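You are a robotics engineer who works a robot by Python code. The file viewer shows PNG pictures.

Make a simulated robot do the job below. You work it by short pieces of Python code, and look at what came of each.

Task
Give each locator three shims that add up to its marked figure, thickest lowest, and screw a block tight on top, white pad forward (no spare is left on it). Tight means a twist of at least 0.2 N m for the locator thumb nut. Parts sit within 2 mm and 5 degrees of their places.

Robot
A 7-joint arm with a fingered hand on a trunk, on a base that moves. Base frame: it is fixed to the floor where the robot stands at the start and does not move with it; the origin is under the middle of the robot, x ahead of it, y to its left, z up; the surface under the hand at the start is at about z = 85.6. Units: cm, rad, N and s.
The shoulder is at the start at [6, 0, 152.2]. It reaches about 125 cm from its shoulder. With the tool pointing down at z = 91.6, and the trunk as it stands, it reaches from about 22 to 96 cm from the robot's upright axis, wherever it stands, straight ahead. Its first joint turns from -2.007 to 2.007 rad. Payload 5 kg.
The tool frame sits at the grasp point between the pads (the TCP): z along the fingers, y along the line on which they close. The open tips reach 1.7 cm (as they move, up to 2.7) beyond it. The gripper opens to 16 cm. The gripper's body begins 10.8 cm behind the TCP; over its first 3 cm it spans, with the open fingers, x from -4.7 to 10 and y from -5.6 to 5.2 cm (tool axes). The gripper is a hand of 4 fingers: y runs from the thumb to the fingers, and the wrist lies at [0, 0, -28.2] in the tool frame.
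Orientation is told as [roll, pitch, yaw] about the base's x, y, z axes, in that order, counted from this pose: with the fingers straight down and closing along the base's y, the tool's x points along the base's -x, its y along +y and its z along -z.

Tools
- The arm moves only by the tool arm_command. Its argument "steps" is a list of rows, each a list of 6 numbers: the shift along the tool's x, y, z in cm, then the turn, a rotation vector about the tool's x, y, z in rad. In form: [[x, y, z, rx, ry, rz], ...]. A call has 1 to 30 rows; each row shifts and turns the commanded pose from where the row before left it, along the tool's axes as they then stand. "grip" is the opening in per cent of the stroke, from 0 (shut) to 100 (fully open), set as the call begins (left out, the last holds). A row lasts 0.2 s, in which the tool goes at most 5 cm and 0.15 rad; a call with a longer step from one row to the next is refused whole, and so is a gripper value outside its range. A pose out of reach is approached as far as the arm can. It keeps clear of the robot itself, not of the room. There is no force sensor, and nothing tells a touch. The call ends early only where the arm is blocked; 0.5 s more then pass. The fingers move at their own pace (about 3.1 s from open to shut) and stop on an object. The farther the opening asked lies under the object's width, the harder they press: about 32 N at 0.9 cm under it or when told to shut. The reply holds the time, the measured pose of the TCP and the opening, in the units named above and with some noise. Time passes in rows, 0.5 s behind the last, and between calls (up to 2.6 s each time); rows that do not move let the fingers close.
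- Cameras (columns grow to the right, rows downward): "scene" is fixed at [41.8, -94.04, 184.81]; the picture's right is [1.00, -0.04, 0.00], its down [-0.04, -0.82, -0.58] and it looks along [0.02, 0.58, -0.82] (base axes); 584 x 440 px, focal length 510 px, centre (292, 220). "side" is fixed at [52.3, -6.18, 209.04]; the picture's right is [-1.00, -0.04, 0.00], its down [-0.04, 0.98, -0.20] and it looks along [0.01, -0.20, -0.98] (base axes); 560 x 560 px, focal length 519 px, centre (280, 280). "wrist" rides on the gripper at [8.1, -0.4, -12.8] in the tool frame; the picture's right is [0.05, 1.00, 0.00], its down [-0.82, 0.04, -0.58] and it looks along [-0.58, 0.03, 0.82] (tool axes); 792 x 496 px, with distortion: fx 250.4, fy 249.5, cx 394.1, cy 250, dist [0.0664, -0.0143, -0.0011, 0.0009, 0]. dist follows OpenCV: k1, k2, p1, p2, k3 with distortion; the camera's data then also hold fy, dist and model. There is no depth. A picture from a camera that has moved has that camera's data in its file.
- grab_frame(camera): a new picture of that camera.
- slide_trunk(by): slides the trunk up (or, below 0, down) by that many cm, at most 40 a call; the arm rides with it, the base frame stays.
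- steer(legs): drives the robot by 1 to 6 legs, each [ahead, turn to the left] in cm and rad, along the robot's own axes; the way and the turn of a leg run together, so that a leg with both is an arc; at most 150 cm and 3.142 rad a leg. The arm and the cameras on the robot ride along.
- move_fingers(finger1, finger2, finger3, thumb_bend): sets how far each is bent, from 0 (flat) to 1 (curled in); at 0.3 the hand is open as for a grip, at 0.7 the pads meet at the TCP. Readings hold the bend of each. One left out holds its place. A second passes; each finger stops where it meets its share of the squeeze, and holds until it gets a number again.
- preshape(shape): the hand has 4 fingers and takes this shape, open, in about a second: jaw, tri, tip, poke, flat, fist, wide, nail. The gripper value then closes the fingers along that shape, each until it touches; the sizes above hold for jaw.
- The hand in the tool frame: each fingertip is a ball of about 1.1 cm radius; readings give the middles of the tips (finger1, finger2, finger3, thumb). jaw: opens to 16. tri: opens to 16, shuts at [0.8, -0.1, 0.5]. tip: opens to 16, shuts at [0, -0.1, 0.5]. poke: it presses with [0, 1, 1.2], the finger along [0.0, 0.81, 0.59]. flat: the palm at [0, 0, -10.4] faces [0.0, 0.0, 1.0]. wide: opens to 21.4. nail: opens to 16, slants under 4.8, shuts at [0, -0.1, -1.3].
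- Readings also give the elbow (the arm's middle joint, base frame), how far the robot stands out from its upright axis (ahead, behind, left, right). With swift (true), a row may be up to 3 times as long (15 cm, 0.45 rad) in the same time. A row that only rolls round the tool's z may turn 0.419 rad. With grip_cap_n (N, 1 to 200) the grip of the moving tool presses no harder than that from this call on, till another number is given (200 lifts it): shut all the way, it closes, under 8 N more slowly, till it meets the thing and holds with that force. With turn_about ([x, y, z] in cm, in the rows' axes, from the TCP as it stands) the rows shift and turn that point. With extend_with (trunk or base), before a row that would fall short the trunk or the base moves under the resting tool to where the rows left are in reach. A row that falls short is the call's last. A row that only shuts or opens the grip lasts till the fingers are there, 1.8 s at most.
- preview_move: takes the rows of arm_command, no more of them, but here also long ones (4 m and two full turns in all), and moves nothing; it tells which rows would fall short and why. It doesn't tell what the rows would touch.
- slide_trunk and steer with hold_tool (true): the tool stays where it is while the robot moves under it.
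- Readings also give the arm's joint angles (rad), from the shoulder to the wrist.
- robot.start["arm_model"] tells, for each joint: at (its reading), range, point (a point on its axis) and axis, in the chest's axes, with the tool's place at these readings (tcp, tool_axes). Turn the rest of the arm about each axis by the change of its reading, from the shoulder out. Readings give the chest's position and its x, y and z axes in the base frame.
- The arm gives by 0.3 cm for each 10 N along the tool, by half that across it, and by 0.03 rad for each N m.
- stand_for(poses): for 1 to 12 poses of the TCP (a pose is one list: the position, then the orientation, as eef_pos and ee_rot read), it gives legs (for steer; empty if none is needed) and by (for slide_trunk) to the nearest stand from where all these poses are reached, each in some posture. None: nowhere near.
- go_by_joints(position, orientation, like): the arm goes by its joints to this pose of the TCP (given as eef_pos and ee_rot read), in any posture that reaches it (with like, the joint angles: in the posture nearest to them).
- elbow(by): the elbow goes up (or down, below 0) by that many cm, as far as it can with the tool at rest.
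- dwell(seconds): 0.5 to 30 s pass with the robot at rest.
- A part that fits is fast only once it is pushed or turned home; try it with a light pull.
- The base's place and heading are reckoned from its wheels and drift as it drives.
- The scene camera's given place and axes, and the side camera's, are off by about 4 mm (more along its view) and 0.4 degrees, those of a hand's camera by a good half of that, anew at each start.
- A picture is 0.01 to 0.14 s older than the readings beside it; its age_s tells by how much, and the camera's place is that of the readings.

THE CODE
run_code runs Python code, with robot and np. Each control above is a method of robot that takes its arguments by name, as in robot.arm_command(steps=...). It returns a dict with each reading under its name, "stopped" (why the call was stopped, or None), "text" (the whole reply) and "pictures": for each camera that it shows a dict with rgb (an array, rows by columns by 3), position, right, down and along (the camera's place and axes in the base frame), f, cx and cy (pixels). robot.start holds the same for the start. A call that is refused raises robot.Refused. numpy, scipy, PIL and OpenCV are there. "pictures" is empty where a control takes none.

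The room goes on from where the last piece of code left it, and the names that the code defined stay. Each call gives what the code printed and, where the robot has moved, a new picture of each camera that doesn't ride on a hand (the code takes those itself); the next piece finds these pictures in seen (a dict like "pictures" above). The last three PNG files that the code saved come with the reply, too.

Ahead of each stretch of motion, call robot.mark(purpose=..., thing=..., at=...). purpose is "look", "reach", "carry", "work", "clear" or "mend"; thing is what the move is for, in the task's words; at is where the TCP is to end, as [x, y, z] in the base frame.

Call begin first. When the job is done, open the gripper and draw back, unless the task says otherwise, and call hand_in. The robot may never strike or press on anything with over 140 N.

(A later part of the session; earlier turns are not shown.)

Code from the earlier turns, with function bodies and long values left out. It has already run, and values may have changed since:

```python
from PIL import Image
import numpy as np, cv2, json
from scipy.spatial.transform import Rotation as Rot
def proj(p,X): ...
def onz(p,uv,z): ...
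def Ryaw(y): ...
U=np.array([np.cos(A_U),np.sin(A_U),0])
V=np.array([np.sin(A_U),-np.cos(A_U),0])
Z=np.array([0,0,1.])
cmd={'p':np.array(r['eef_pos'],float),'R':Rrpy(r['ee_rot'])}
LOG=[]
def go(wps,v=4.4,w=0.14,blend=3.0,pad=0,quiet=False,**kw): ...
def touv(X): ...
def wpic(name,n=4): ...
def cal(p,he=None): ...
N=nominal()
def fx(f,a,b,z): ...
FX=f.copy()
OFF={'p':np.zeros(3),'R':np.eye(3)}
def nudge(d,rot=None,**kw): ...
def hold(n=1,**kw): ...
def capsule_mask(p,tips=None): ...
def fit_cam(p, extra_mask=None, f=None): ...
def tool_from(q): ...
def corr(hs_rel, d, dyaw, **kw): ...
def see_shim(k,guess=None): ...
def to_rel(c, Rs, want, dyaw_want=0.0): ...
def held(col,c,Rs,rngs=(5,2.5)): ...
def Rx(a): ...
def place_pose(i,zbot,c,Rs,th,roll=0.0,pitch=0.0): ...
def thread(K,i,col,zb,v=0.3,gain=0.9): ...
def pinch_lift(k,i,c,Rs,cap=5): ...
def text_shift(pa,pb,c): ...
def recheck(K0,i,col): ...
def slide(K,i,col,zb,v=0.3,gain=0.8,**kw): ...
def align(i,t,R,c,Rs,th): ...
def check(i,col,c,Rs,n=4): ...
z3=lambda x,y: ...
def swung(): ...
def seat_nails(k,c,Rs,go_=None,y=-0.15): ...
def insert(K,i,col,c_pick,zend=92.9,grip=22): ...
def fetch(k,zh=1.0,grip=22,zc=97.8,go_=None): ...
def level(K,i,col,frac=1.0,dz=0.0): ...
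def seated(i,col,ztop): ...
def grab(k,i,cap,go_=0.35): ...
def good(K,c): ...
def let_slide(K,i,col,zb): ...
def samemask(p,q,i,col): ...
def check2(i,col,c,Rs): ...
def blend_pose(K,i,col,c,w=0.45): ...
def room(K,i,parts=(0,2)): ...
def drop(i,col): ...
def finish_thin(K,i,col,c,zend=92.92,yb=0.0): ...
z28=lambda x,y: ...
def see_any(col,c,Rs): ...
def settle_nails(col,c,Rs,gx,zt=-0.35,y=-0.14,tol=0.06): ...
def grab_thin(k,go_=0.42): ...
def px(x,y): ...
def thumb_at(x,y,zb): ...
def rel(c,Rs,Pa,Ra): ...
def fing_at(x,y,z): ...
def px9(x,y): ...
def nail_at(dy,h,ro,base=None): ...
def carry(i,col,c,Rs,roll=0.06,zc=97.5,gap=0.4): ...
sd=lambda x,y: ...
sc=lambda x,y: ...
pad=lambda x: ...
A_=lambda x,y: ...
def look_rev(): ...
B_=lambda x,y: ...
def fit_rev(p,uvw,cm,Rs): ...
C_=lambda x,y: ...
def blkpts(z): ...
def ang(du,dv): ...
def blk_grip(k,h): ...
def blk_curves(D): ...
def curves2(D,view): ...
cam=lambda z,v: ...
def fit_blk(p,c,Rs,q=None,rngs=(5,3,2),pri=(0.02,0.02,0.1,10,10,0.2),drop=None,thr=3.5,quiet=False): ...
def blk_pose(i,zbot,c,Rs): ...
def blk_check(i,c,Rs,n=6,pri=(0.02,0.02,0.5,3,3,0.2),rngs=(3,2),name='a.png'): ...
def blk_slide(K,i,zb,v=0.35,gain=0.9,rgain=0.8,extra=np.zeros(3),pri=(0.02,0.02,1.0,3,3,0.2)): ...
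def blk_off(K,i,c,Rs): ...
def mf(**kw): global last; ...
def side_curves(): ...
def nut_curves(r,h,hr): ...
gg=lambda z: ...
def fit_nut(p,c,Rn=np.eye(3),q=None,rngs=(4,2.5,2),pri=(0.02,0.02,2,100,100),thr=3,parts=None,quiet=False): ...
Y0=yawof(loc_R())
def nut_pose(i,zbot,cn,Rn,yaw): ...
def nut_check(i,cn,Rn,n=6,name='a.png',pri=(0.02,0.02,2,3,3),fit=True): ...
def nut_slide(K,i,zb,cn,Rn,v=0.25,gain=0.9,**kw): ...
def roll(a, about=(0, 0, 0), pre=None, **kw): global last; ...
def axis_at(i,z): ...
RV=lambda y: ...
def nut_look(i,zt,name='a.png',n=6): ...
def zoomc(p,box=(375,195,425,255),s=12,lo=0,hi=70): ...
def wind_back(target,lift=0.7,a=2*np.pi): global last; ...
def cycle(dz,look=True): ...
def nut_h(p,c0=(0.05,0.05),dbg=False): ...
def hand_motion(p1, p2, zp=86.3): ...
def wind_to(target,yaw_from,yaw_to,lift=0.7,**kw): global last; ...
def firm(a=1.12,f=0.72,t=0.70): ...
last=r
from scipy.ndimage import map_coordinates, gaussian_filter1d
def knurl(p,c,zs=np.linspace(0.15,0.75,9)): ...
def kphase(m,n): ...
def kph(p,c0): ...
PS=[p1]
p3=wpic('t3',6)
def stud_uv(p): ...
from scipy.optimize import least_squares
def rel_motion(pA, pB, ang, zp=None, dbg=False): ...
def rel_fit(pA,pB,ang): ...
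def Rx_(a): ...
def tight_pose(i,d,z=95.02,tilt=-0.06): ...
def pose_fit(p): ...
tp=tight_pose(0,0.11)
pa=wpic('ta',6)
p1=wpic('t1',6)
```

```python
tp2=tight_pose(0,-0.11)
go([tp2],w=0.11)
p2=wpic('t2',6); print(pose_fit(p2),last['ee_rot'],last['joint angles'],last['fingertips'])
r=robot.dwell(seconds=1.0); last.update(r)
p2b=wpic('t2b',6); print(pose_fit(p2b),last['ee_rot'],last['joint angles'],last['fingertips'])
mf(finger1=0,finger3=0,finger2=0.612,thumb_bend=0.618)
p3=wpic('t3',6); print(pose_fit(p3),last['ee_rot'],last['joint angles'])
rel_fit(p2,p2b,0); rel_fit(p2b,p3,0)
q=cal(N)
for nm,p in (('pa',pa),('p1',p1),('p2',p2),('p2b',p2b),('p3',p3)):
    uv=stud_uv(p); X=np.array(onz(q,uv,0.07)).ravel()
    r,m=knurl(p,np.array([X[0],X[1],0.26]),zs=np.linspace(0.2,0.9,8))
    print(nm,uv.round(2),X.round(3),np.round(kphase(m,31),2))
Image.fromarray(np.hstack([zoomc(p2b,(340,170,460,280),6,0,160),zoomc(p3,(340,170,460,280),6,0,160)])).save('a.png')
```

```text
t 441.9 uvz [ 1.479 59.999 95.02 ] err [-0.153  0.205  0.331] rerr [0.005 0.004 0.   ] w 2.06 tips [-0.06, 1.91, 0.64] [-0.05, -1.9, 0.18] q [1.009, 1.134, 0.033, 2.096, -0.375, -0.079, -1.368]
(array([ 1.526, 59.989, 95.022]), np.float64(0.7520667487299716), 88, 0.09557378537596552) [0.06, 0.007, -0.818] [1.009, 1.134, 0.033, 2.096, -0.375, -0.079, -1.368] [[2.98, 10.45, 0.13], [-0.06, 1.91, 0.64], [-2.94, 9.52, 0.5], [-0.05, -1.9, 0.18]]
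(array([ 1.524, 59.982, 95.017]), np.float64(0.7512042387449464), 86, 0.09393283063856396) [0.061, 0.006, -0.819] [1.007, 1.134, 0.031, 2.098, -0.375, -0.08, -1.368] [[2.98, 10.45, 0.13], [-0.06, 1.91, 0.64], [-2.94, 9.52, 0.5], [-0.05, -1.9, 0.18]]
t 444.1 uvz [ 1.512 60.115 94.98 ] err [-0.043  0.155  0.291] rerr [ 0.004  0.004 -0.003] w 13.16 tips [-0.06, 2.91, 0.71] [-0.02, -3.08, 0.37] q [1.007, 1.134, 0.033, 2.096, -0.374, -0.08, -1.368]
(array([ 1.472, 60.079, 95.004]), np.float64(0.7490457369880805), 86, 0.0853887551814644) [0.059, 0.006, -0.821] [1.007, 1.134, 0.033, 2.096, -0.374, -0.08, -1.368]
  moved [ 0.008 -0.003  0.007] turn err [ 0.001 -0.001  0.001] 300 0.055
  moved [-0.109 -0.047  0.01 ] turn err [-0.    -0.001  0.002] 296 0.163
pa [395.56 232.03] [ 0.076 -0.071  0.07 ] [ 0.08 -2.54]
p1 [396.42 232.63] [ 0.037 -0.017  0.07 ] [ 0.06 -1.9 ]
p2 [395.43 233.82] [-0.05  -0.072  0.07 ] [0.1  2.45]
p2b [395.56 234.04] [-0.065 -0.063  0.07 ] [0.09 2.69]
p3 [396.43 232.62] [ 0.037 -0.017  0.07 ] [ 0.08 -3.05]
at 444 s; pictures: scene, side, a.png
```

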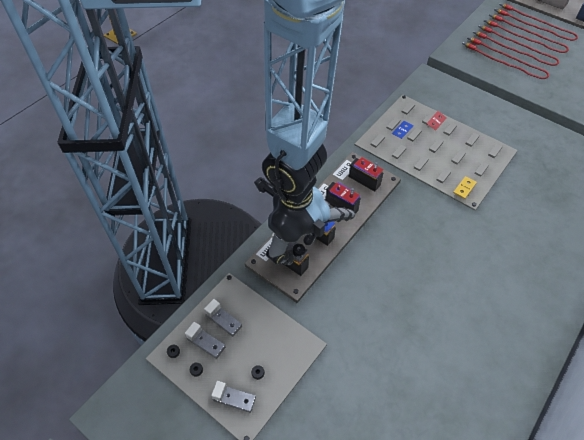

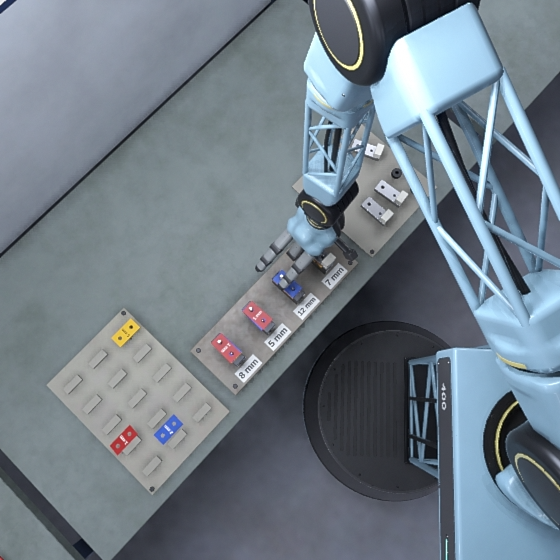

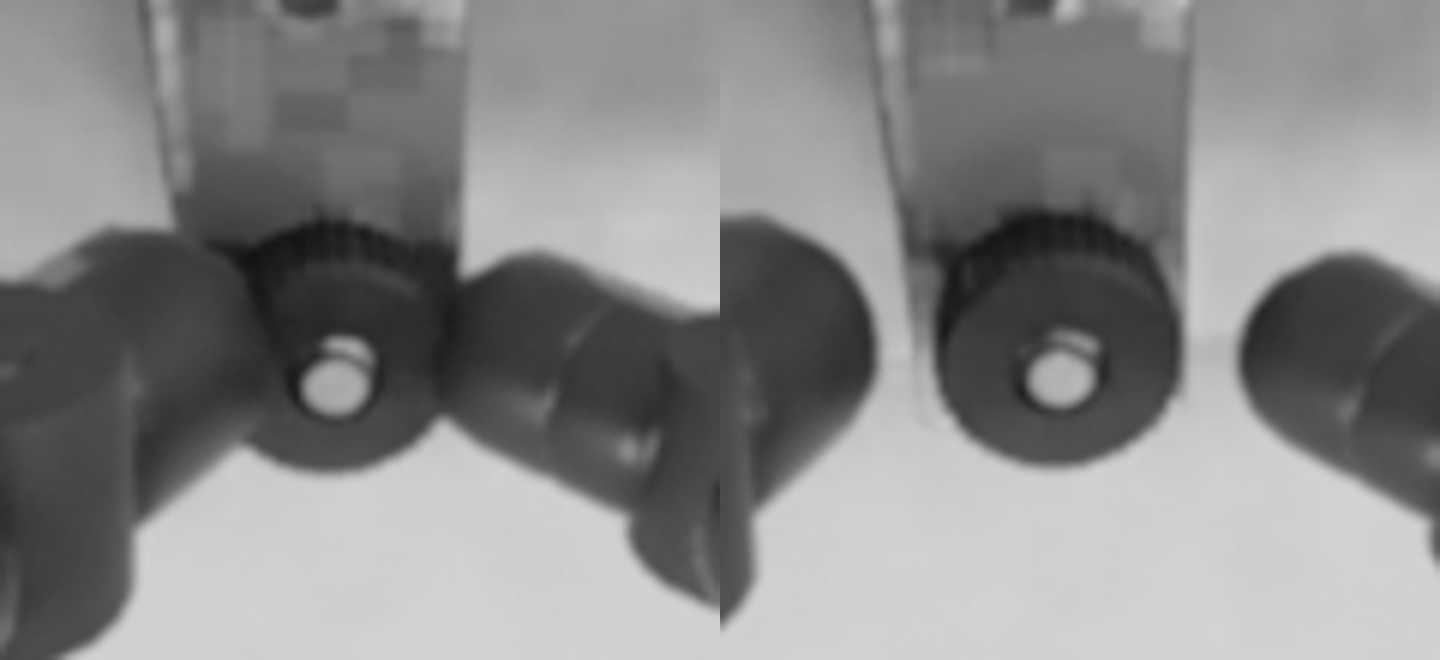

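```python
tp=tight_pose(0,0.0,z=95.0)
robot.mark(purpose="work", thing="thumb nut of the 7 mm locator (light pull check)", at=[float(x) for x in tp[0]])
go([tp])
pa=wpic('ta',4); b0=pose_fit(pa); print('free',b0)
hold(7,grip=0,grip_cap_n=200)
p1=wpic('t1',4); print('grip',pose_fit(p1), last['bend'], last['width'])
ims=[p1]
tot=0
for dz in (0.4,0.35):
    tot+=dz
    nudge(np.array([0,0,dz]),v=0.2)
    p=wpic('u',4); ims.append(p); b=pose_fit(p)
    print('pull cmd',tot,'true rise %.3f'%(b[0][2]-b0[0][2]),'force %.1f N'%((tot-(b[0][2]-b0[0][2]))/0.03),b, last['fingertips'])
    if b[0][2]-b0[0][2]>0.3: break
Image.fromarray(np.hstack([zoomc(p,(350,180,450,270),5,0,160) for p in ims])).save('a.png')
```

```text
t 444.8 uvz [ 1.51  60.143 94.95 ] err [-0.025  0.137  0.281] rerr [ 0.004  0.002 -0.001] w 13.57 tips [0.03, 2.77, 0.71] [-0.02, -3.08, 0.37] q [1.005, 1.136, 0.03, 2.091, -0.433, -0.07, -1.419]
free (array([ 1.482, 60.113, 94.965]), np.float64(0.862380287462055), 105, 0.09079003071557563)
t 446.7 uvz [ 1.549 60.189 94.88 ] err [0.035 0.137 0.211] rerr [ 0.005  0.001 -0.004] w 1.96 tips [-0.05, 1.99, 0.61] [0.0, -2.27, 0.46] q [1.005, 1.138, 0.031, 2.091, -0.431, -0.07, -1.417]
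grip (array([ 1.462, 60.1  , 94.889]), np.float64(0.8587588682944439), 104, 0.09841026797365547) [0.18, 0.66, 0.21, 0.65] 1.96
t 447.6 uvz [ 1.477 60.119 95.02 ] err [-0.065  0.127 -0.049] rerr [ 0.006  0.003 -0.005] w 1.92 tips [-0.05, 1.99, 0.61] [0.0, -2.27, 0.46] q [1.007, 1.134, 0.031, 2.093, -0.433, -0.068, -1.417]
pull cmd 0.4 true rise 0.029 force 12.4 N (array([ 1.471, 60.101, 94.994]), np.float64(0.8587874701773397), 105, 0.09916552807190882) [[2.97, 9.4, 0.53], [-0.05, 1.99, 0.61], [-3.04, 9.49, 0.53], [0.0, -2.27, 0.46]]
t 448.5 uvz [ 1.542 60.273 95.22 ] err [ 0.095  0.077 -0.199] rerr [ 0.005  0.003 -0.002] w 1.83 tips [0.03, 1.96, 0.72] [0.0, -2.27, 0.46] q [1.005, 1.129, 0.031, 2.096, -0.433, -0.068, -1.415]
pull cmd 0.75 true rise 0.245 force 16.8 N (array([ 1.459, 60.115, 95.209]), np.float64(0.8587780720210286), 106, 0.09010622876520748) [[3.08, 9.41, 0.38], [0.03, 1.96, 0.72], [-3.04, 9.49, 0.53], [0.0, -2.27, 0.46]]
at 448 s; pictures: scene, side, a.png
```

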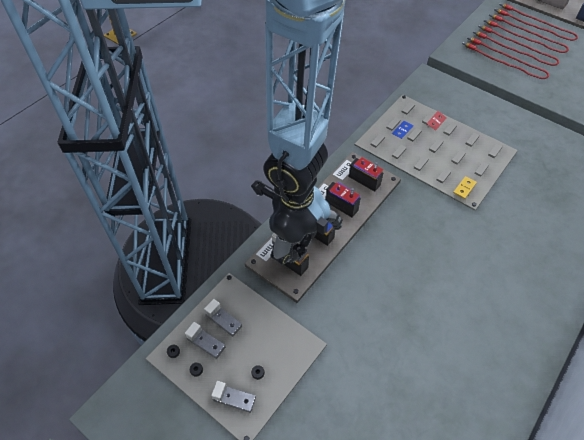

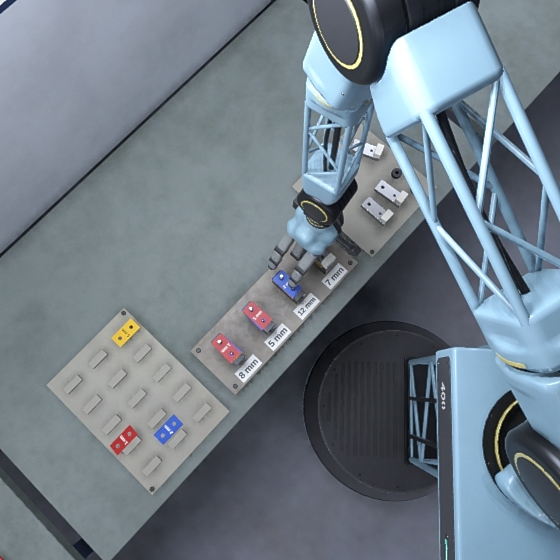

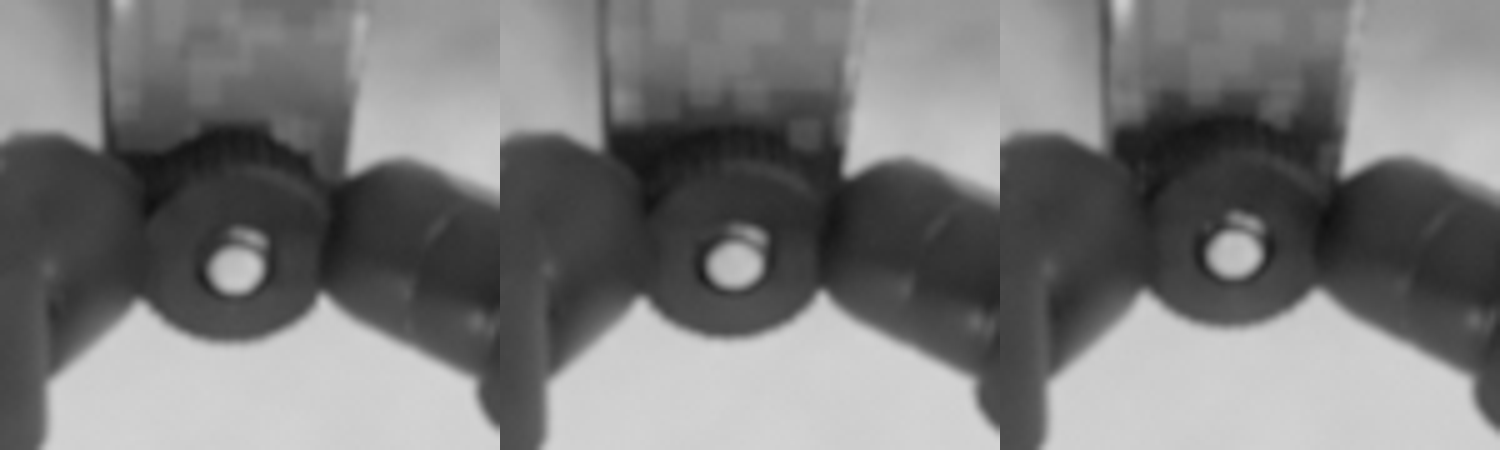

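```python
p=wpic('u',4); b=pose_fit(p); print(b)
r=robot.dwell(seconds=0.6); last.update(r); print(r['t'],r['width'],r['fingertips'])
p_=wpic('u',4); b=pose_fit(p_); print(b,'force',(0.75-(b[0][2]-b0[0][2]))/0.03)
Image.fromarray(np.hstack([zoomc(x,(350,180,450,270),5,0,160) for x in (p,p_)])).save('a.png')
```

```text
(array([ 1.46 , 60.115, 95.211]), np.float64(0.8587879560607347), 106, 0.09071136761119626)
449.1 1.49 [[3.08, 9.41, 0.38], [-0.02, 1.2, 0.4], [-3.04, 9.49, 0.53], [-0.04, -1.41, 0.05]]
(array([ 1.651, 60.241, 96.077]), np.float64(0.8596743325982771), 110, 0.10119089742306357) force -12.09295790076747
at 449 s; pictures: scene, side, a.png
```

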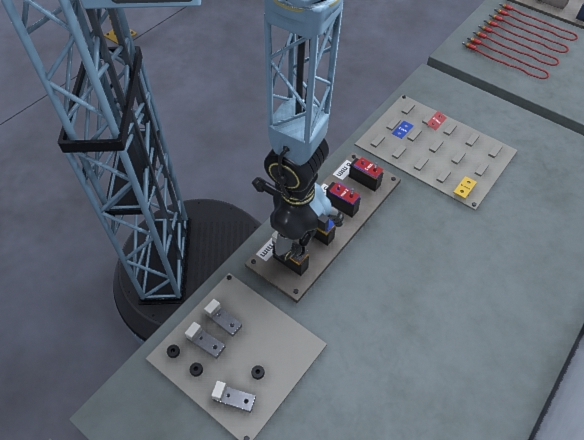

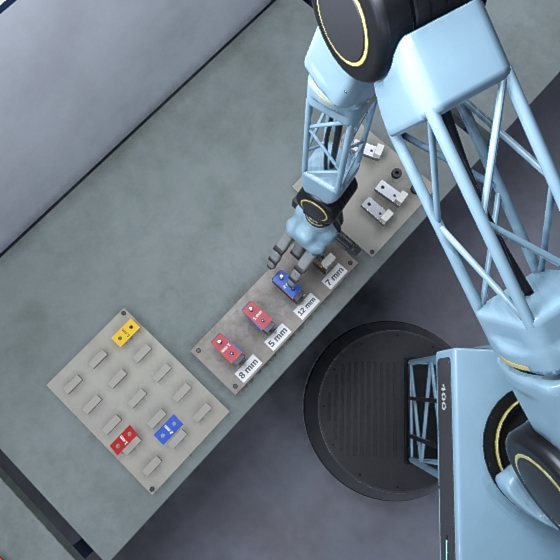

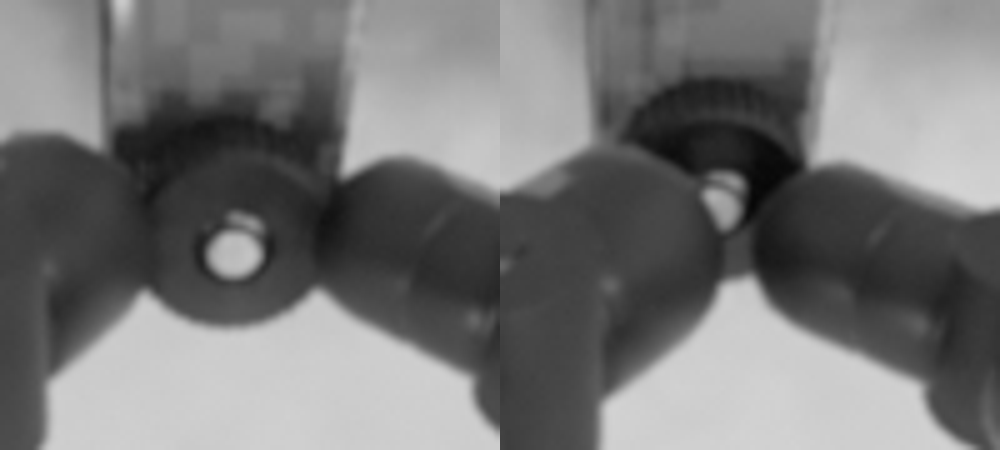

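```python
def off_pose(i,d,ox,oy,z=94.98,tilt=-0.06):
    p,R=tight_pose(i,d,z,tilt)
    return p+OFF['R'].T@Ryaw(Y0+d)@np.array([ox,oy,0]),R
tp=off_pose(0,0.12,0,0.45)
robot.mark(purpose="mend", thing="thumb nut of the 7 mm locator (grip anew)", at=[float(x) for x in tp[0]])
mf(finger1=0,finger3=0,finger2=0.605,thumb_bend=0.612)
go([tp],v=0.5)
pa=wpic('ta',6); b0=pose_fit(pa); print('free',b0, last['fingertips'])
robot.mark(purpose="work", thing="thumb nut of the 7 mm locator (tighten)", at=[float(x) for x in tp[0]])
mf(thumb_bend=0.68)
p1=wpic('t1',6); b1=pose_fit(p1); print('press',b1, last['fingertips'],last['bend'])
print('defl uv',b1[0]-b0[0])
Image.fromarray(np.hstack([zoomc(x,(340,170,460,280),6,0,160) for x in (pa,p1)])).save('a.png')
```

```text
t 450.3 uvz [ 1.452 60.075 95.75 ] err [-0.115  0.137  0.331] rerr [ 0.005  0.002 -0.004] w 14.58 tips [0.05, 3.1, 0.66] [-0.02, -3.09, 0.39] q [1.009, 1.119, 0.035, 2.101, -0.435, -0.063, -1.417]
t 451.1 uvz [ 1.931 60.113 94.95 ] err [-0.028  0.105  0.301] rerr [ 0.004  0.006 -0.009] w 14.47 tips [0.05, 3.1, 0.66] [0.04, -2.99, 0.35] q [0.991, 1.136, 0.028, 2.091, -0.489, -0.063, -1.466]
free (array([ 1.959, 60.083, 94.972]), np.float64(0.9768640858132172), 116, 0.08592327346768008) [[3.06, 12.51, -1.52], [0.05, 3.1, 0.66], [-3.01, 12.73, -1.73], [0.04, -2.99, 0.35]]
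t 452.4 uvz [ 0.985 60.236 95.07 ] err [-0.548 -0.695  0.421] rerr [-0.002  0.007 -0.014] w 13.18 tips [0.05, 3.1, 0.66] [0.06, -1.78, 0.44] q [0.993, 1.134, 0.019, 2.087, -0.489, -0.061, -1.464]
press (array([ 0.971, 60.162, 94.979]), np.float64(0.9693043567433812), 110, 0.09197173921881685) [[3.06, 12.51, -1.52], [0.05, 3.1, 0.66], [-3.01, 12.73, -1.73], [0.06, -1.78, 0.44]] [0.0, 0.6, 0.0, 0.69]
defl uv [-0.989  0.079  0.007]
at 452 s; pictures: scene, side, a.png
```

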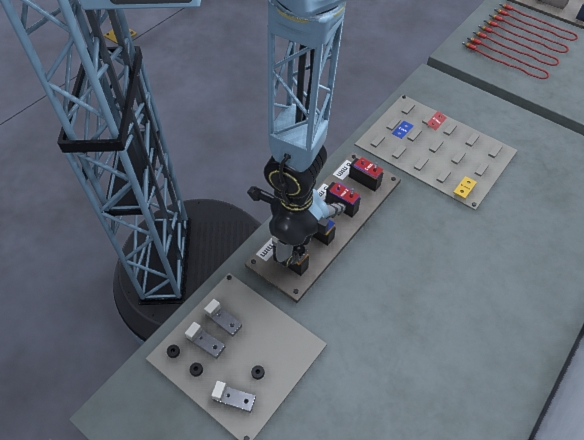

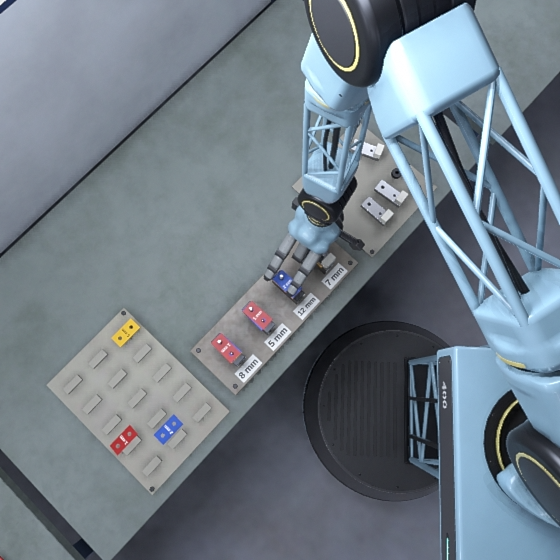

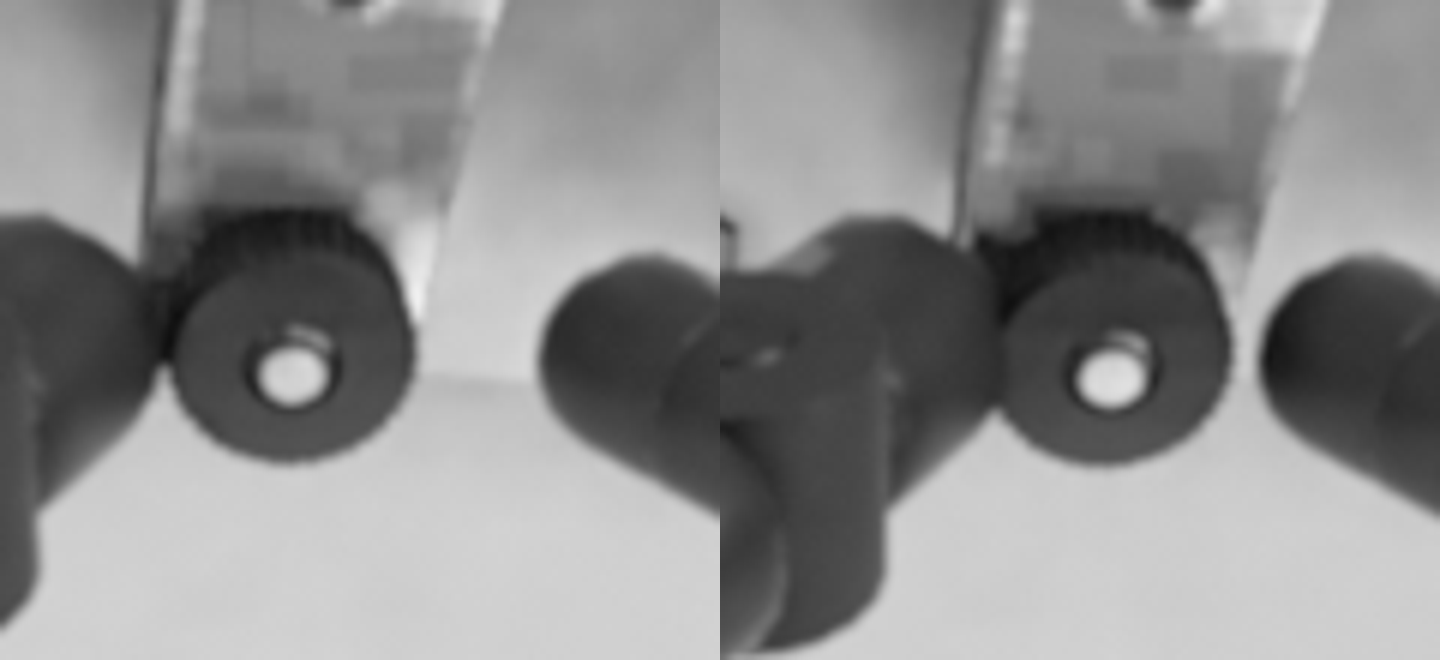

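```python
Rt=Ryaw(Y0+0.12)
def defl(b,ox):
    d=b[0]-b0[0]; w=Rt.T@(d[0]*U+d[1]*V+d[2]*Z)
    return w, w-np.array([ox,0,0])
print('press',defl(b1,0))
tp=off_pose(0,0.12,0.5,0.45)
go([tp],v=0.5)
p2=wpic('t2',6); b2=pose_fit(p2); print('rub',b2,'moved, defl',defl(b2,0.5), last['fingertips'])
r=robot.dwell(seconds=0.5); last.update(r)
p2b=wpic('t2',6); b2b=pose_fit(p2b); print('later',b2b,'moved, defl',defl(b2b,0.5), last['fingertips'])
Image.fromarray(np.hstack([zoomc(x,(350,180,450,270),5,0,160) for x in (p1,p2,p2b)])).save('a.png')
```

```text
press (array([ 0.036, -0.991, -0.007]), array([ 0.036, -0.991, -0.007]))
t 453.3 uvz [ 0.892 59.973 94.89 ] err [-0.392 -0.873  0.241] rerr [-0.002  0.004 -0.013] w 13.24 tips [0.05, 3.1, 0.66] [0.06, -1.78, 0.44] q [0.995, 1.134, 0.017, 2.094, -0.49, -0.072, -1.466]
rub (array([ 1.035, 59.911, 94.985]), np.float64(0.971739106971052), 111, 0.09590190029309519) moved, defl (array([ 0.278, -0.899, -0.013]), array([-0.222, -0.899, -0.013])) [[3.06, 12.51, -1.52], [0.05, 3.1, 0.66], [-3.01, 12.73, -1.73], [0.06, -1.78, 0.44]]
later (array([ 0.955, 59.907, 95.082]), np.float64(0.9710968391549222), 111, 0.09874143518777469) moved, defl (array([ 0.291, -0.977, -0.11 ]), array([-0.209, -0.977, -0.11 ])) [[3.06, 12.51, -1.52], [0.05, 3.1, 0.66], [-3.01, 12.73, -1.73], [-0.06, -1.66, 0.41]]
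at 454 s; pictures: scene, side, a.png
```

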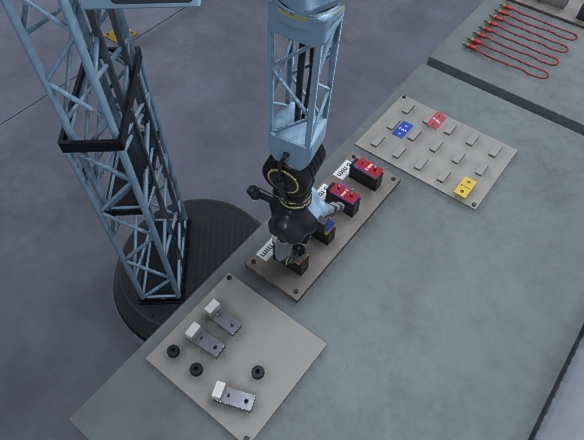

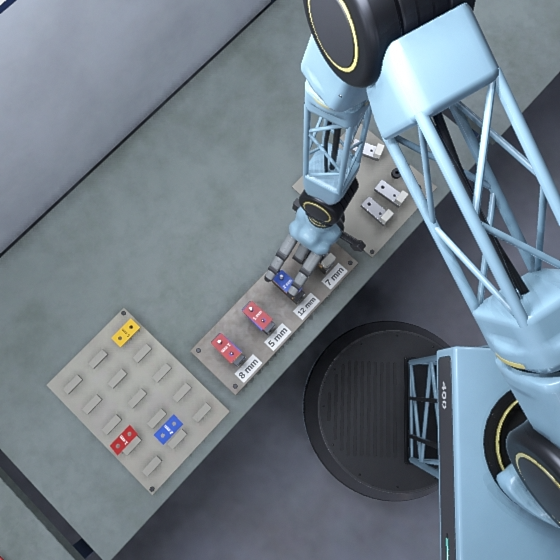

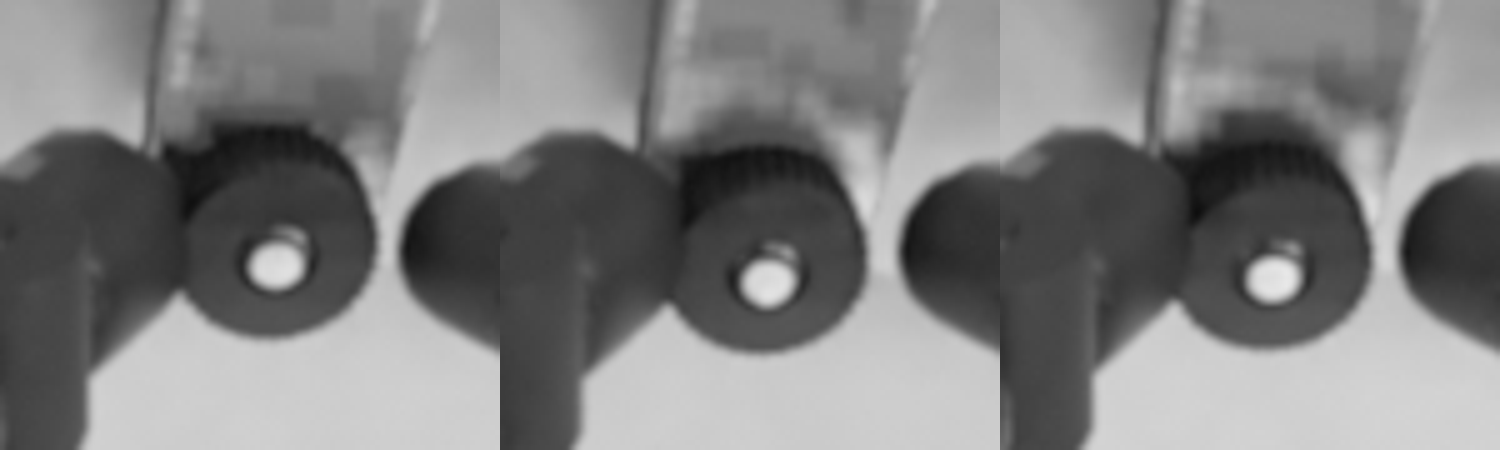

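```python
strips=[]
def stud_uv(p,box=(378,215,420,250)):
    from scipy.ndimage import gaussian_filter,label,binary_opening
    img=p['rgb'].mean(2); x0,y0,x1,y1=box; sub=img[y0:y1,x0:x1]
    dog=gaussian_filter(sub,2.5)-gaussian_filter(sub,6)
    dog[:8]=-1e3; dog[-8:]=-1e3
    j=np.unravel_index(dog.argmax(),dog.shape)
    yy,xx=np.mgrid[:sub.shape[0],:sub.shape[1]]
    near=np.hypot(yy-j[0],xx-j[1])<9
    m=(sub>0.5*(sub[j]+np.percentile(sub[near],20)))&near
    m=binary_opening(m,np.ones((4,4))); L,n=label(m); m=L==L[j]
    return np.array([x0+xx[m].mean(),y0+yy[m].mean()])
q=cal(N)
for nm,p,b in (('pa',pa,b0),('p1',p1,b1),('p2',p2,b2),('p2b',p2b,b2b)):
    uv=stud_uv(p); X=np.array(onz(q,uv,b[0][2]-94.97)).ravel()
    r,m=knurl(p,np.array([X[0],X[1],X[2]+0.19]),zs=np.linspace(0.2,0.9,8))
    print(nm,uv.round(2),X.round(3),np.round(kphase(m,31),2))
    rr=r/gaussian_filter1d(r,12,axis=1); strips.append(np.vstack([rr,np.zeros((1,181))]))
im=np.vstack(strips); im=np.clip(128+(im-1)*600,0,255).astype('uint8')
Image.fromarray(im).resize((181*6,im.shape[0]*12),Image.NEAREST).save('a.png')
am=robot.start['arm_model']; print(am)
for r in LOG[-4:]: print(r['t'],r['joint angles'],r['chest position'],r['chest axes'][0],r['robot x, y, heading'],r['elbow'])
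```

```text
pa [388.46 232.28] [ 0.079 -0.495  0.002] [0.07 1.8 ]
p1 [405.04 232.55] [0.103 0.495 0.009] [0.06 1.54]
p2 [403.36 235.99] [-0.147  0.412  0.015] [0.09 1.32]
p2b [404.49 235.36] [-0.159  0.484  0.112] [0.07 1.26]
{'at': [1.58354, 0.7367, 0.44366, 2.09649, -0.70878, 0.4592, -2.16089], 'range': [[-1.95477, 1.95477], [-0.31416, 2.70526], [-2.56563, 2.56563], [0.03491, 2.56563], [-2.86234, 2.86234], [-2.00713, 2.00713], [-3.00197, 3.00197]], 'point': [[6.0, 0.03, -9.99], [6.0, 0.03, 0.01], [5.87, -10.03, 11.1], [7.39, -36.41, 34.37], [13.7, -44.02, 22.6], [25.24, -51.74, -5.49], [25.24, -51.74, -12.49]], 'axis': [[0.0, -0.0002, -1.0], [0.9999, -0.0127, 0.0], [-0.0086, -0.6716, 0.7408], [0.9071, 0.3065, 0.2884], [0.3682, -0.2464, -0.8965], [0.5561, 0.8311, 0.0], [-0.0002, 0.0001, -1.0]], 'slides': [False, False, False, False, False, False, False], 'tcp': [25.23, -51.74, -33.66], 'tool_axes': [[-1.0, -0.0004, 0.0002], [-0.0004, 1.0, 0.0001], [-0.0002, 0.0001, -1.0]]}
450.3 [1.009, 1.119, 0.035, 2.101, -0.435, -0.063, -1.417] [13.09, -0.01, 152.32] [1.0, 0.0017, -0.0001] [12.82, -0.05, -0.002] [43.94, -39.38, 170.61]
451.1 [0.991, 1.136, 0.028, 2.091, -0.489, -0.063, -1.466] [13.11, -0.02, 152.33] [1.0, 0.0018, -0.0002] [12.82, -0.05, -0.002] [44.73, -39.35, 169.36]
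452.4 [0.993, 1.134, 0.019, 2.087, -0.489, -0.061, -1.464] [12.97, -0.2, 152.26] [1.0, 0.0009, 0.0006] [12.95, 0.18, 0.005] [45.01, -39.46, 169.29]
453.3 [0.995, 1.134, 0.017, 2.094, -0.49, -0.072, -1.466] [13.02, -0.18, 152.29] [1.0, 0.0018, 0.0004] [12.97, 0.18, 0.005] [44.84, -39.26, 169.28]
at 454 s; pictures: a.png
```

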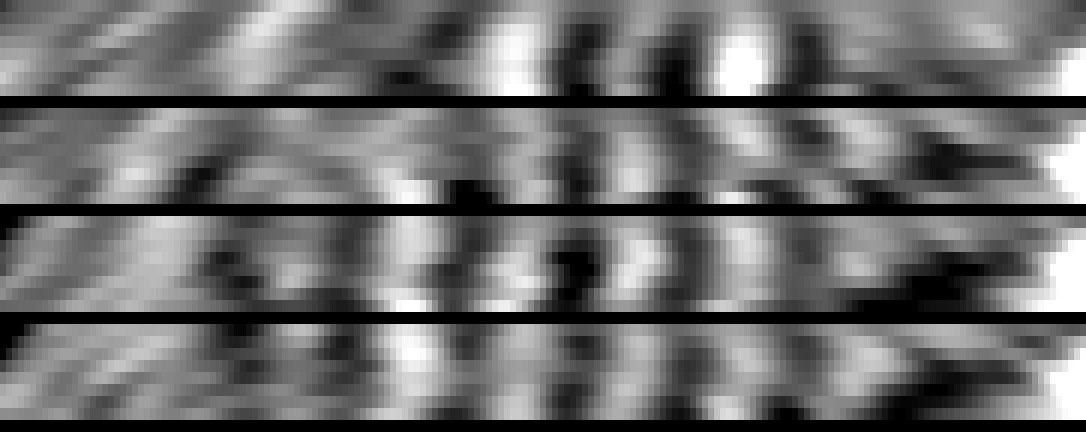

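```python
def kn(p,b):
    uv=stud_uv(p); X=np.array(onz(cal(N),uv,b[0][2]-94.97)).ravel()
    r,m=knurl(p,np.array([X[0],X[1],X[2]+0.19]),zs=np.linspace(0.2,0.9,8))
    return X.round(3),np.round(kphase(m,31),2)
tp=off_pose(0,0.02,0.5,0.45)
go([tp])
p4=wpic('t4',6); b4=pose_fit(p4); print(b4,kn(p4,b4),last['fingertips'],last['robot x, y, heading'])
mf(thumb_bend=0.60)
p5=wpic('t5',6); b5=pose_fit(p5); print(b5,kn(p5,b5),last['fingertips'],last['robot x, y, heading'],last['chest position'])
d=b4[0]-b5[0]; print('loaded - free, tool frame',Ryaw(Y0+0.02).T@(d[0]*U+d[1]*V+d[2]*Z),'yaw',b4[1]-b5[1])
Image.fromarray(np.hstack([zoomc(x,(350,180,450,270),5,0,160) for x in (p2b,p4,p5)])).save('a.png')
```

```text
t 454.7 uvz [ 1.163 59.874 95.14 ] err [-0.355 -0.618  0.491] rerr [-0.005  0.003 -0.01 ] w 13.3 tips [0.05, 3.1, 0.66] [0.07, -1.76, 0.47] q [0.993, 1.133, 0.016, 2.101, -0.443, -0.087, -1.417]
(array([ 1.069, 59.862, 95.043]), np.float64(0.8759588044927153), 103, 0.09258020040062831) (array([-0.144,  0.385,  0.073]), array([ 0.07, -1.57])) [[3.06, 12.51, -1.52], [0.05, 3.1, 0.66], [-3.01, 12.73, -1.73], [0.07, -1.76, 0.47]] [12.96, 0.18, 0.005]
t 456.0 uvz [ 2.052 59.761 94.9  ] err [0.135 0.132 0.251] rerr [ 0.002  0.003 -0.005] w 14.81 tips [0.05, 3.1, 0.66] [0.0, -3.43, 0.42] q [0.99, 1.134, 0.023, 2.105, -0.443, -0.087, -1.415]
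(array([ 1.981, 59.68 , 94.999]), np.float64(0.8780307015893795), 109, 0.09703221972291193) (array([-0.376, -0.532,  0.029]), array([ 0.06, -1.25])) [[3.06, 12.51, -1.52], [0.05, 3.1, 0.66], [-3.01, 12.73, -1.73], [0.0, -3.43, 0.42]] [12.96, 0.18, 0.005] [13.1, -0.06, 152.21]
loaded - free, tool frame [-0.168 -0.914 -0.044] yaw -0.0020718970966641104
at 456 s; pictures: scene, side, a.png
```

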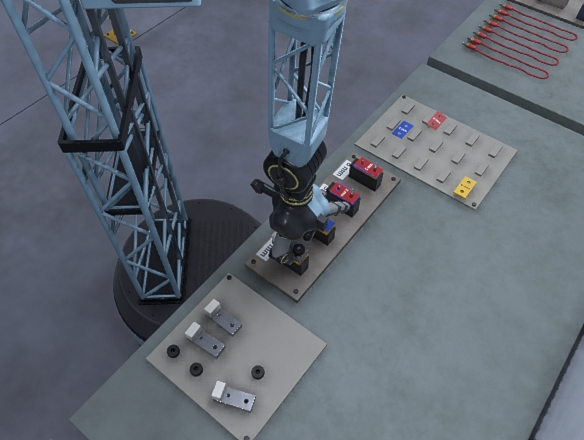

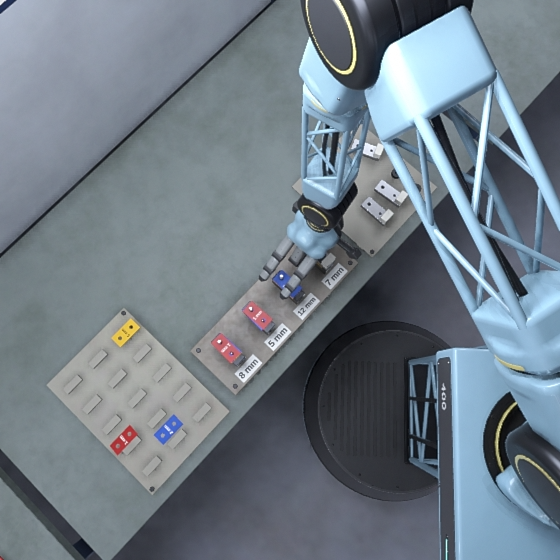

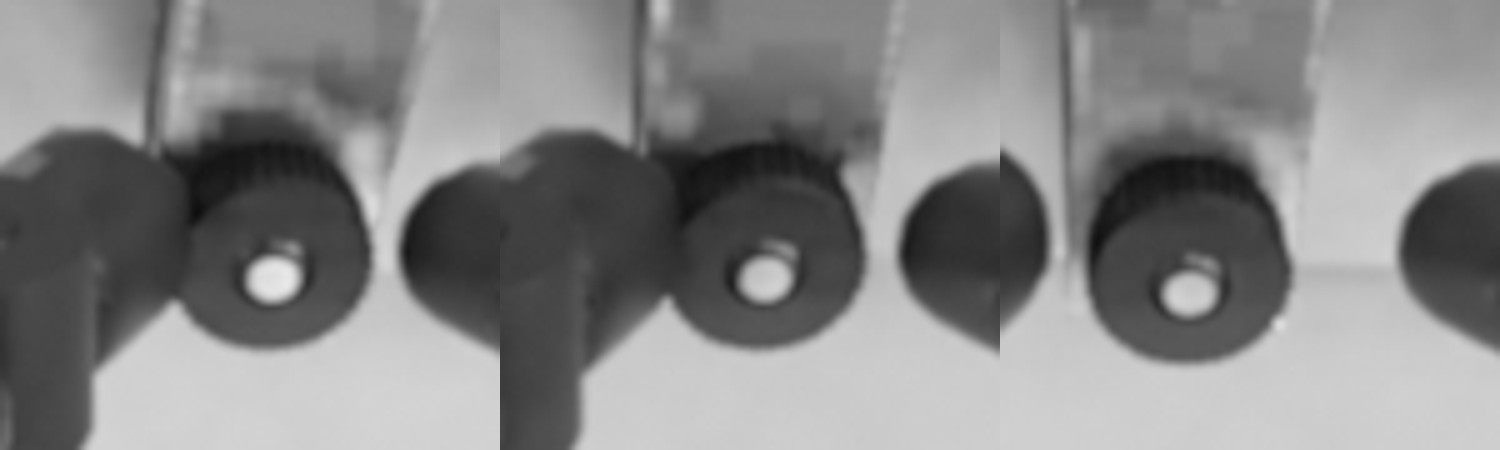

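```python
def top_pose(i,d,z):
    return axis_at(i,z),OFF['R'].T@Ryaw(Y0+d)
tp=top_pose(0,0.2,96.7)
robot.mark(purpose="reach", thing="thumb nut of the 7 mm locator", at=[float(x) for x in top_pose(0,0.2,96.2)[0]])
go([tp],v=0.9)
mf(finger2=0.68,thumb_bend=0.688)
pa=wpic('ta',6); b0=pose_fit(pa); print('free',b0,last['fingertips'],kn(pa,b0) if False else '')
robot.mark(purpose="work", thing="thumb nut of the 7 mm locator (tighten)", at=[float(x) for x in top_pose(0,0.2,95.9)[0]])
go([top_pose(0,0.2,95.4)],v=0.5)
p1=wpic('t1',6); b1=pose_fit(p1); print('press',b1,last['fingertips'],'force',(b1[0][2]-(b0[0][2]-1.3))/0.03)
Image.fromarray(np.hstack([zoomc(x,(340,160,460,270),6,0,160) for x in (pa,p1)])).save('a.png')
```

```text
t 457.5 uvz [ 1.632 60.21  96.58 ] err [0.088 0.167 0.17 ] rerr [ 0.003 -0.002 -0.007] w 14.68 tips [0.05, 3.1, 0.66] [0.03, -3.29, 0.4] q [0.899, 1.098, -0.042, 2.128, -0.436, -0.091, -1.538]
t 458.4 uvz [ 1.634 60.196 96.58 ] err [0.078 0.177 0.17 ] rerr [ 0.003 -0.002 -0.007] w 13.18 tips [-0.02, 1.51, 0.74] [-0.01, -1.67, 0.33] q [0.899, 1.098, -0.042, 2.128, -0.436, -0.091, -1.538]
free (array([ 1.529, 60.091, 96.652]), np.float64(1.0563040918166022), 119, 0.09294107053230599) [[3.06, 12.51, -1.52], [-0.02, 1.51, 0.74], [-3.01, 12.73, -1.73], [-0.01, -1.67, 0.33]] 
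t 459.7 uvz [ 1.759 60.05  96.27 ] err [0.048 0.367 1.16 ] rerr [ 0.004 -0.001 -0.005] w 13.19 tips [-0.01, 1.25, 0.64] [0.04, -1.76, 0.5] q [0.901, 1.108, -0.038, 2.119, -0.44, -0.089, -1.536]
press (array([ 1.683, 60.08 , 96.191]), np.float64(1.0585396789121462), 118, 0.09528639595588537) [[3.06, 12.51, -1.52], [-0.01, 1.25, 0.64], [-3.01, 12.73, -1.73], [0.04, -1.76, 0.5]] force 27.950502011622785
at 460 s; pictures: scene, side, a.png
```

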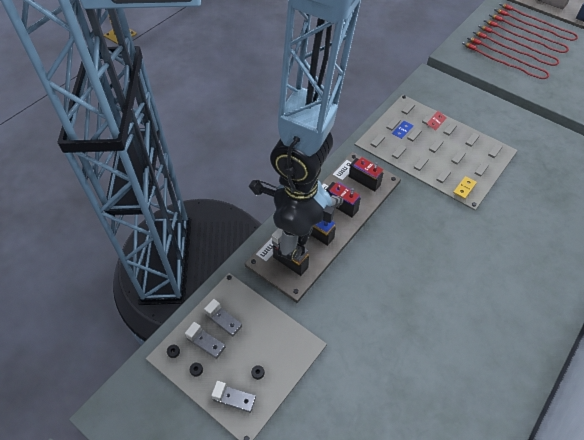

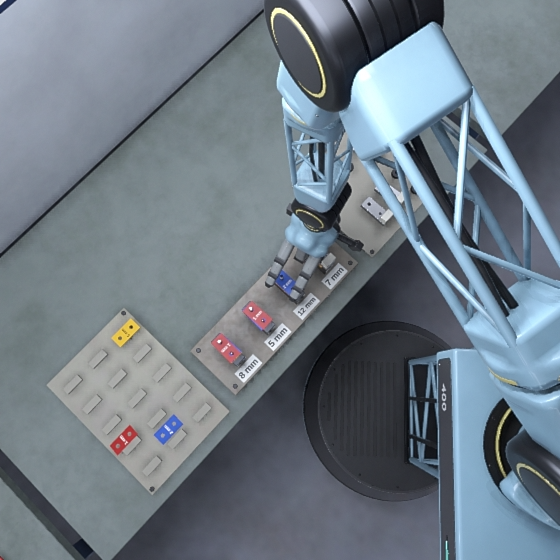

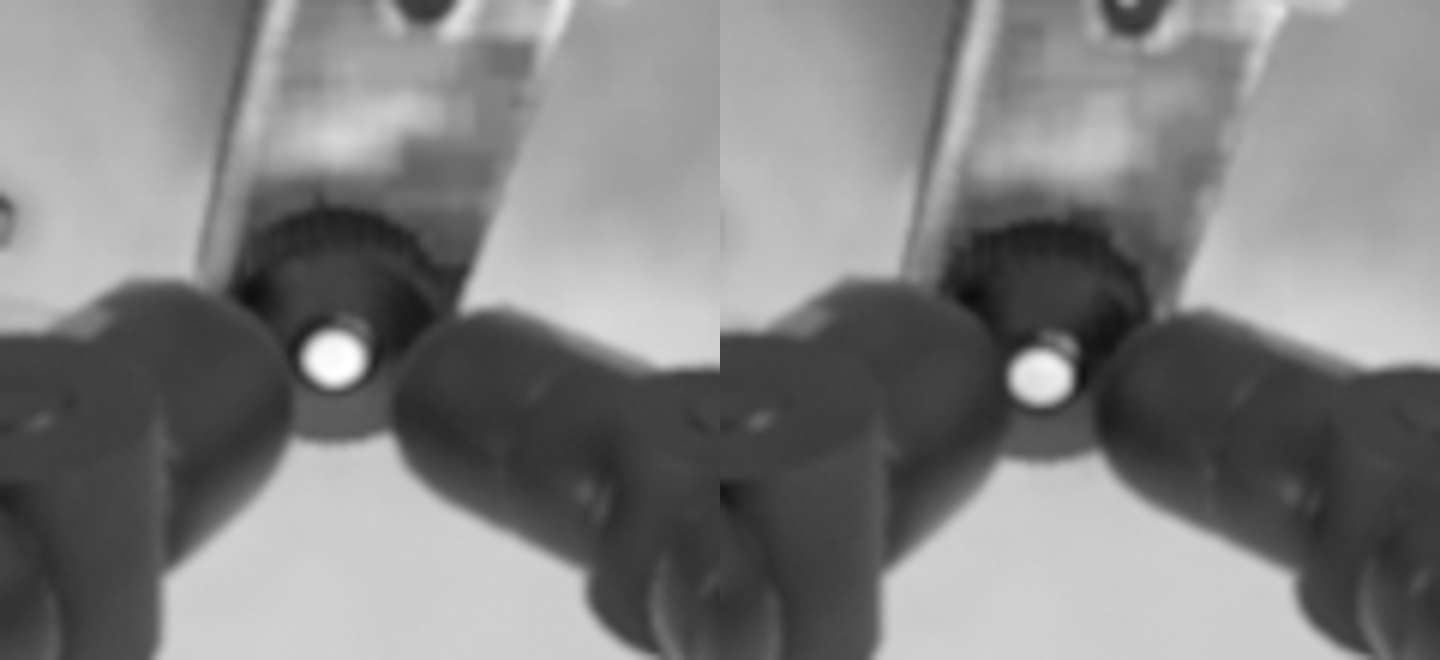

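```python
def kn(p,b,ztop=94.78):
    t=b[0]
    # stud axis in the tool frame from the fitted pose
    capsule_mask(p); q_,inf=fit_cam(p); tt,R=tool_from(q_)
    c=R.T@(fx(FX,10*CUR,0,ztop)-tt)
    r,m=knurl(p,c,zs=np.linspace(0.2,0.9,8))
    return c.round(3),np.round(kphase(m,31),2)
CUR=0
print(kn(pa,b0),kn(p1,b1))
go([top_pose(0,0.2,94.6)],v=0.5)
p1b=wpic('t1b',6); b1b=pose_fit(p1b); print('press',b1b,last['fingertips'],'force',(b1b[0][2]-(b0[0][2]-2.1))/0.03,kn(p1b,b1b))
go([top_pose(0,-0.1,94.6)],w=0.1)
p2=wpic('t2',6); b2=pose_fit(p2); print('turned',b2,last['fingertips'],'force',(b2[0][2]-(b0[0][2]-2.1))/0.03,kn(p2,b2),'lag',b2[1]+0.3-b1b[1])
Image.fromarray(np.hstack([zoomc(x,(340,160,460,270),6,0,160) for x in (p1b,p2)])).save('a.png')
```

```text
(array([ 0.016, -0.041,  1.872]), array([ 0.05, -0.92])) (array([ 0.034, -0.197,  1.41 ]), array([ 0.05, -1.18]))
t 460.6 uvz [ 1.59  60.206 96.03 ] err [0.058 0.137 1.72 ] rerr [ 0.003 -0.003 -0.005] w 13.03 tips [0.01, 1.67, 0.42] [0.03, -1.6, 0.32] q [0.902, 1.114, -0.04, 2.114, -0.442, -0.091, -1.534]
press (array([ 1.532, 60.089, 95.983]), np.float64(1.0579369382245634), 116, 0.09726753931737439) [[3.06, 12.51, -1.52], [0.01, 1.67, 0.42], [-3.01, 12.73, -1.73], [0.03, -1.6, 0.32]] force 47.679635330495294 (array([ 0.017, -0.045,  1.203]), array([ 0.05, -1.36]))
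t 462.0 uvz [ 1.706 60.003 96.09 ] err [-0.022  0.357  1.78 ] rerr [ 0.007 -0.004  0.006] w 13.19 tips [-0.05, 1.39, 0.42] [0.04, -1.75, 0.46] q [0.918, 1.112, -0.023, 2.119, -0.307, -0.086, -1.389]
turned (array([ 1.7  , 59.87 , 96.091]), np.float64(0.7693905831559086), 96, 0.09265710148503463) [[3.06, 12.51, -1.52], [-0.05, 1.39, 0.42], [-3.01, 12.73, -1.73], [0.04, -1.75, 0.46]] force 51.29553094067679 (array([-0.233, -0.198,  1.31 ]), array([0.06, 2.51])) lag 0.011453644931345153
at 462 s; pictures: scene, side, a.png
```

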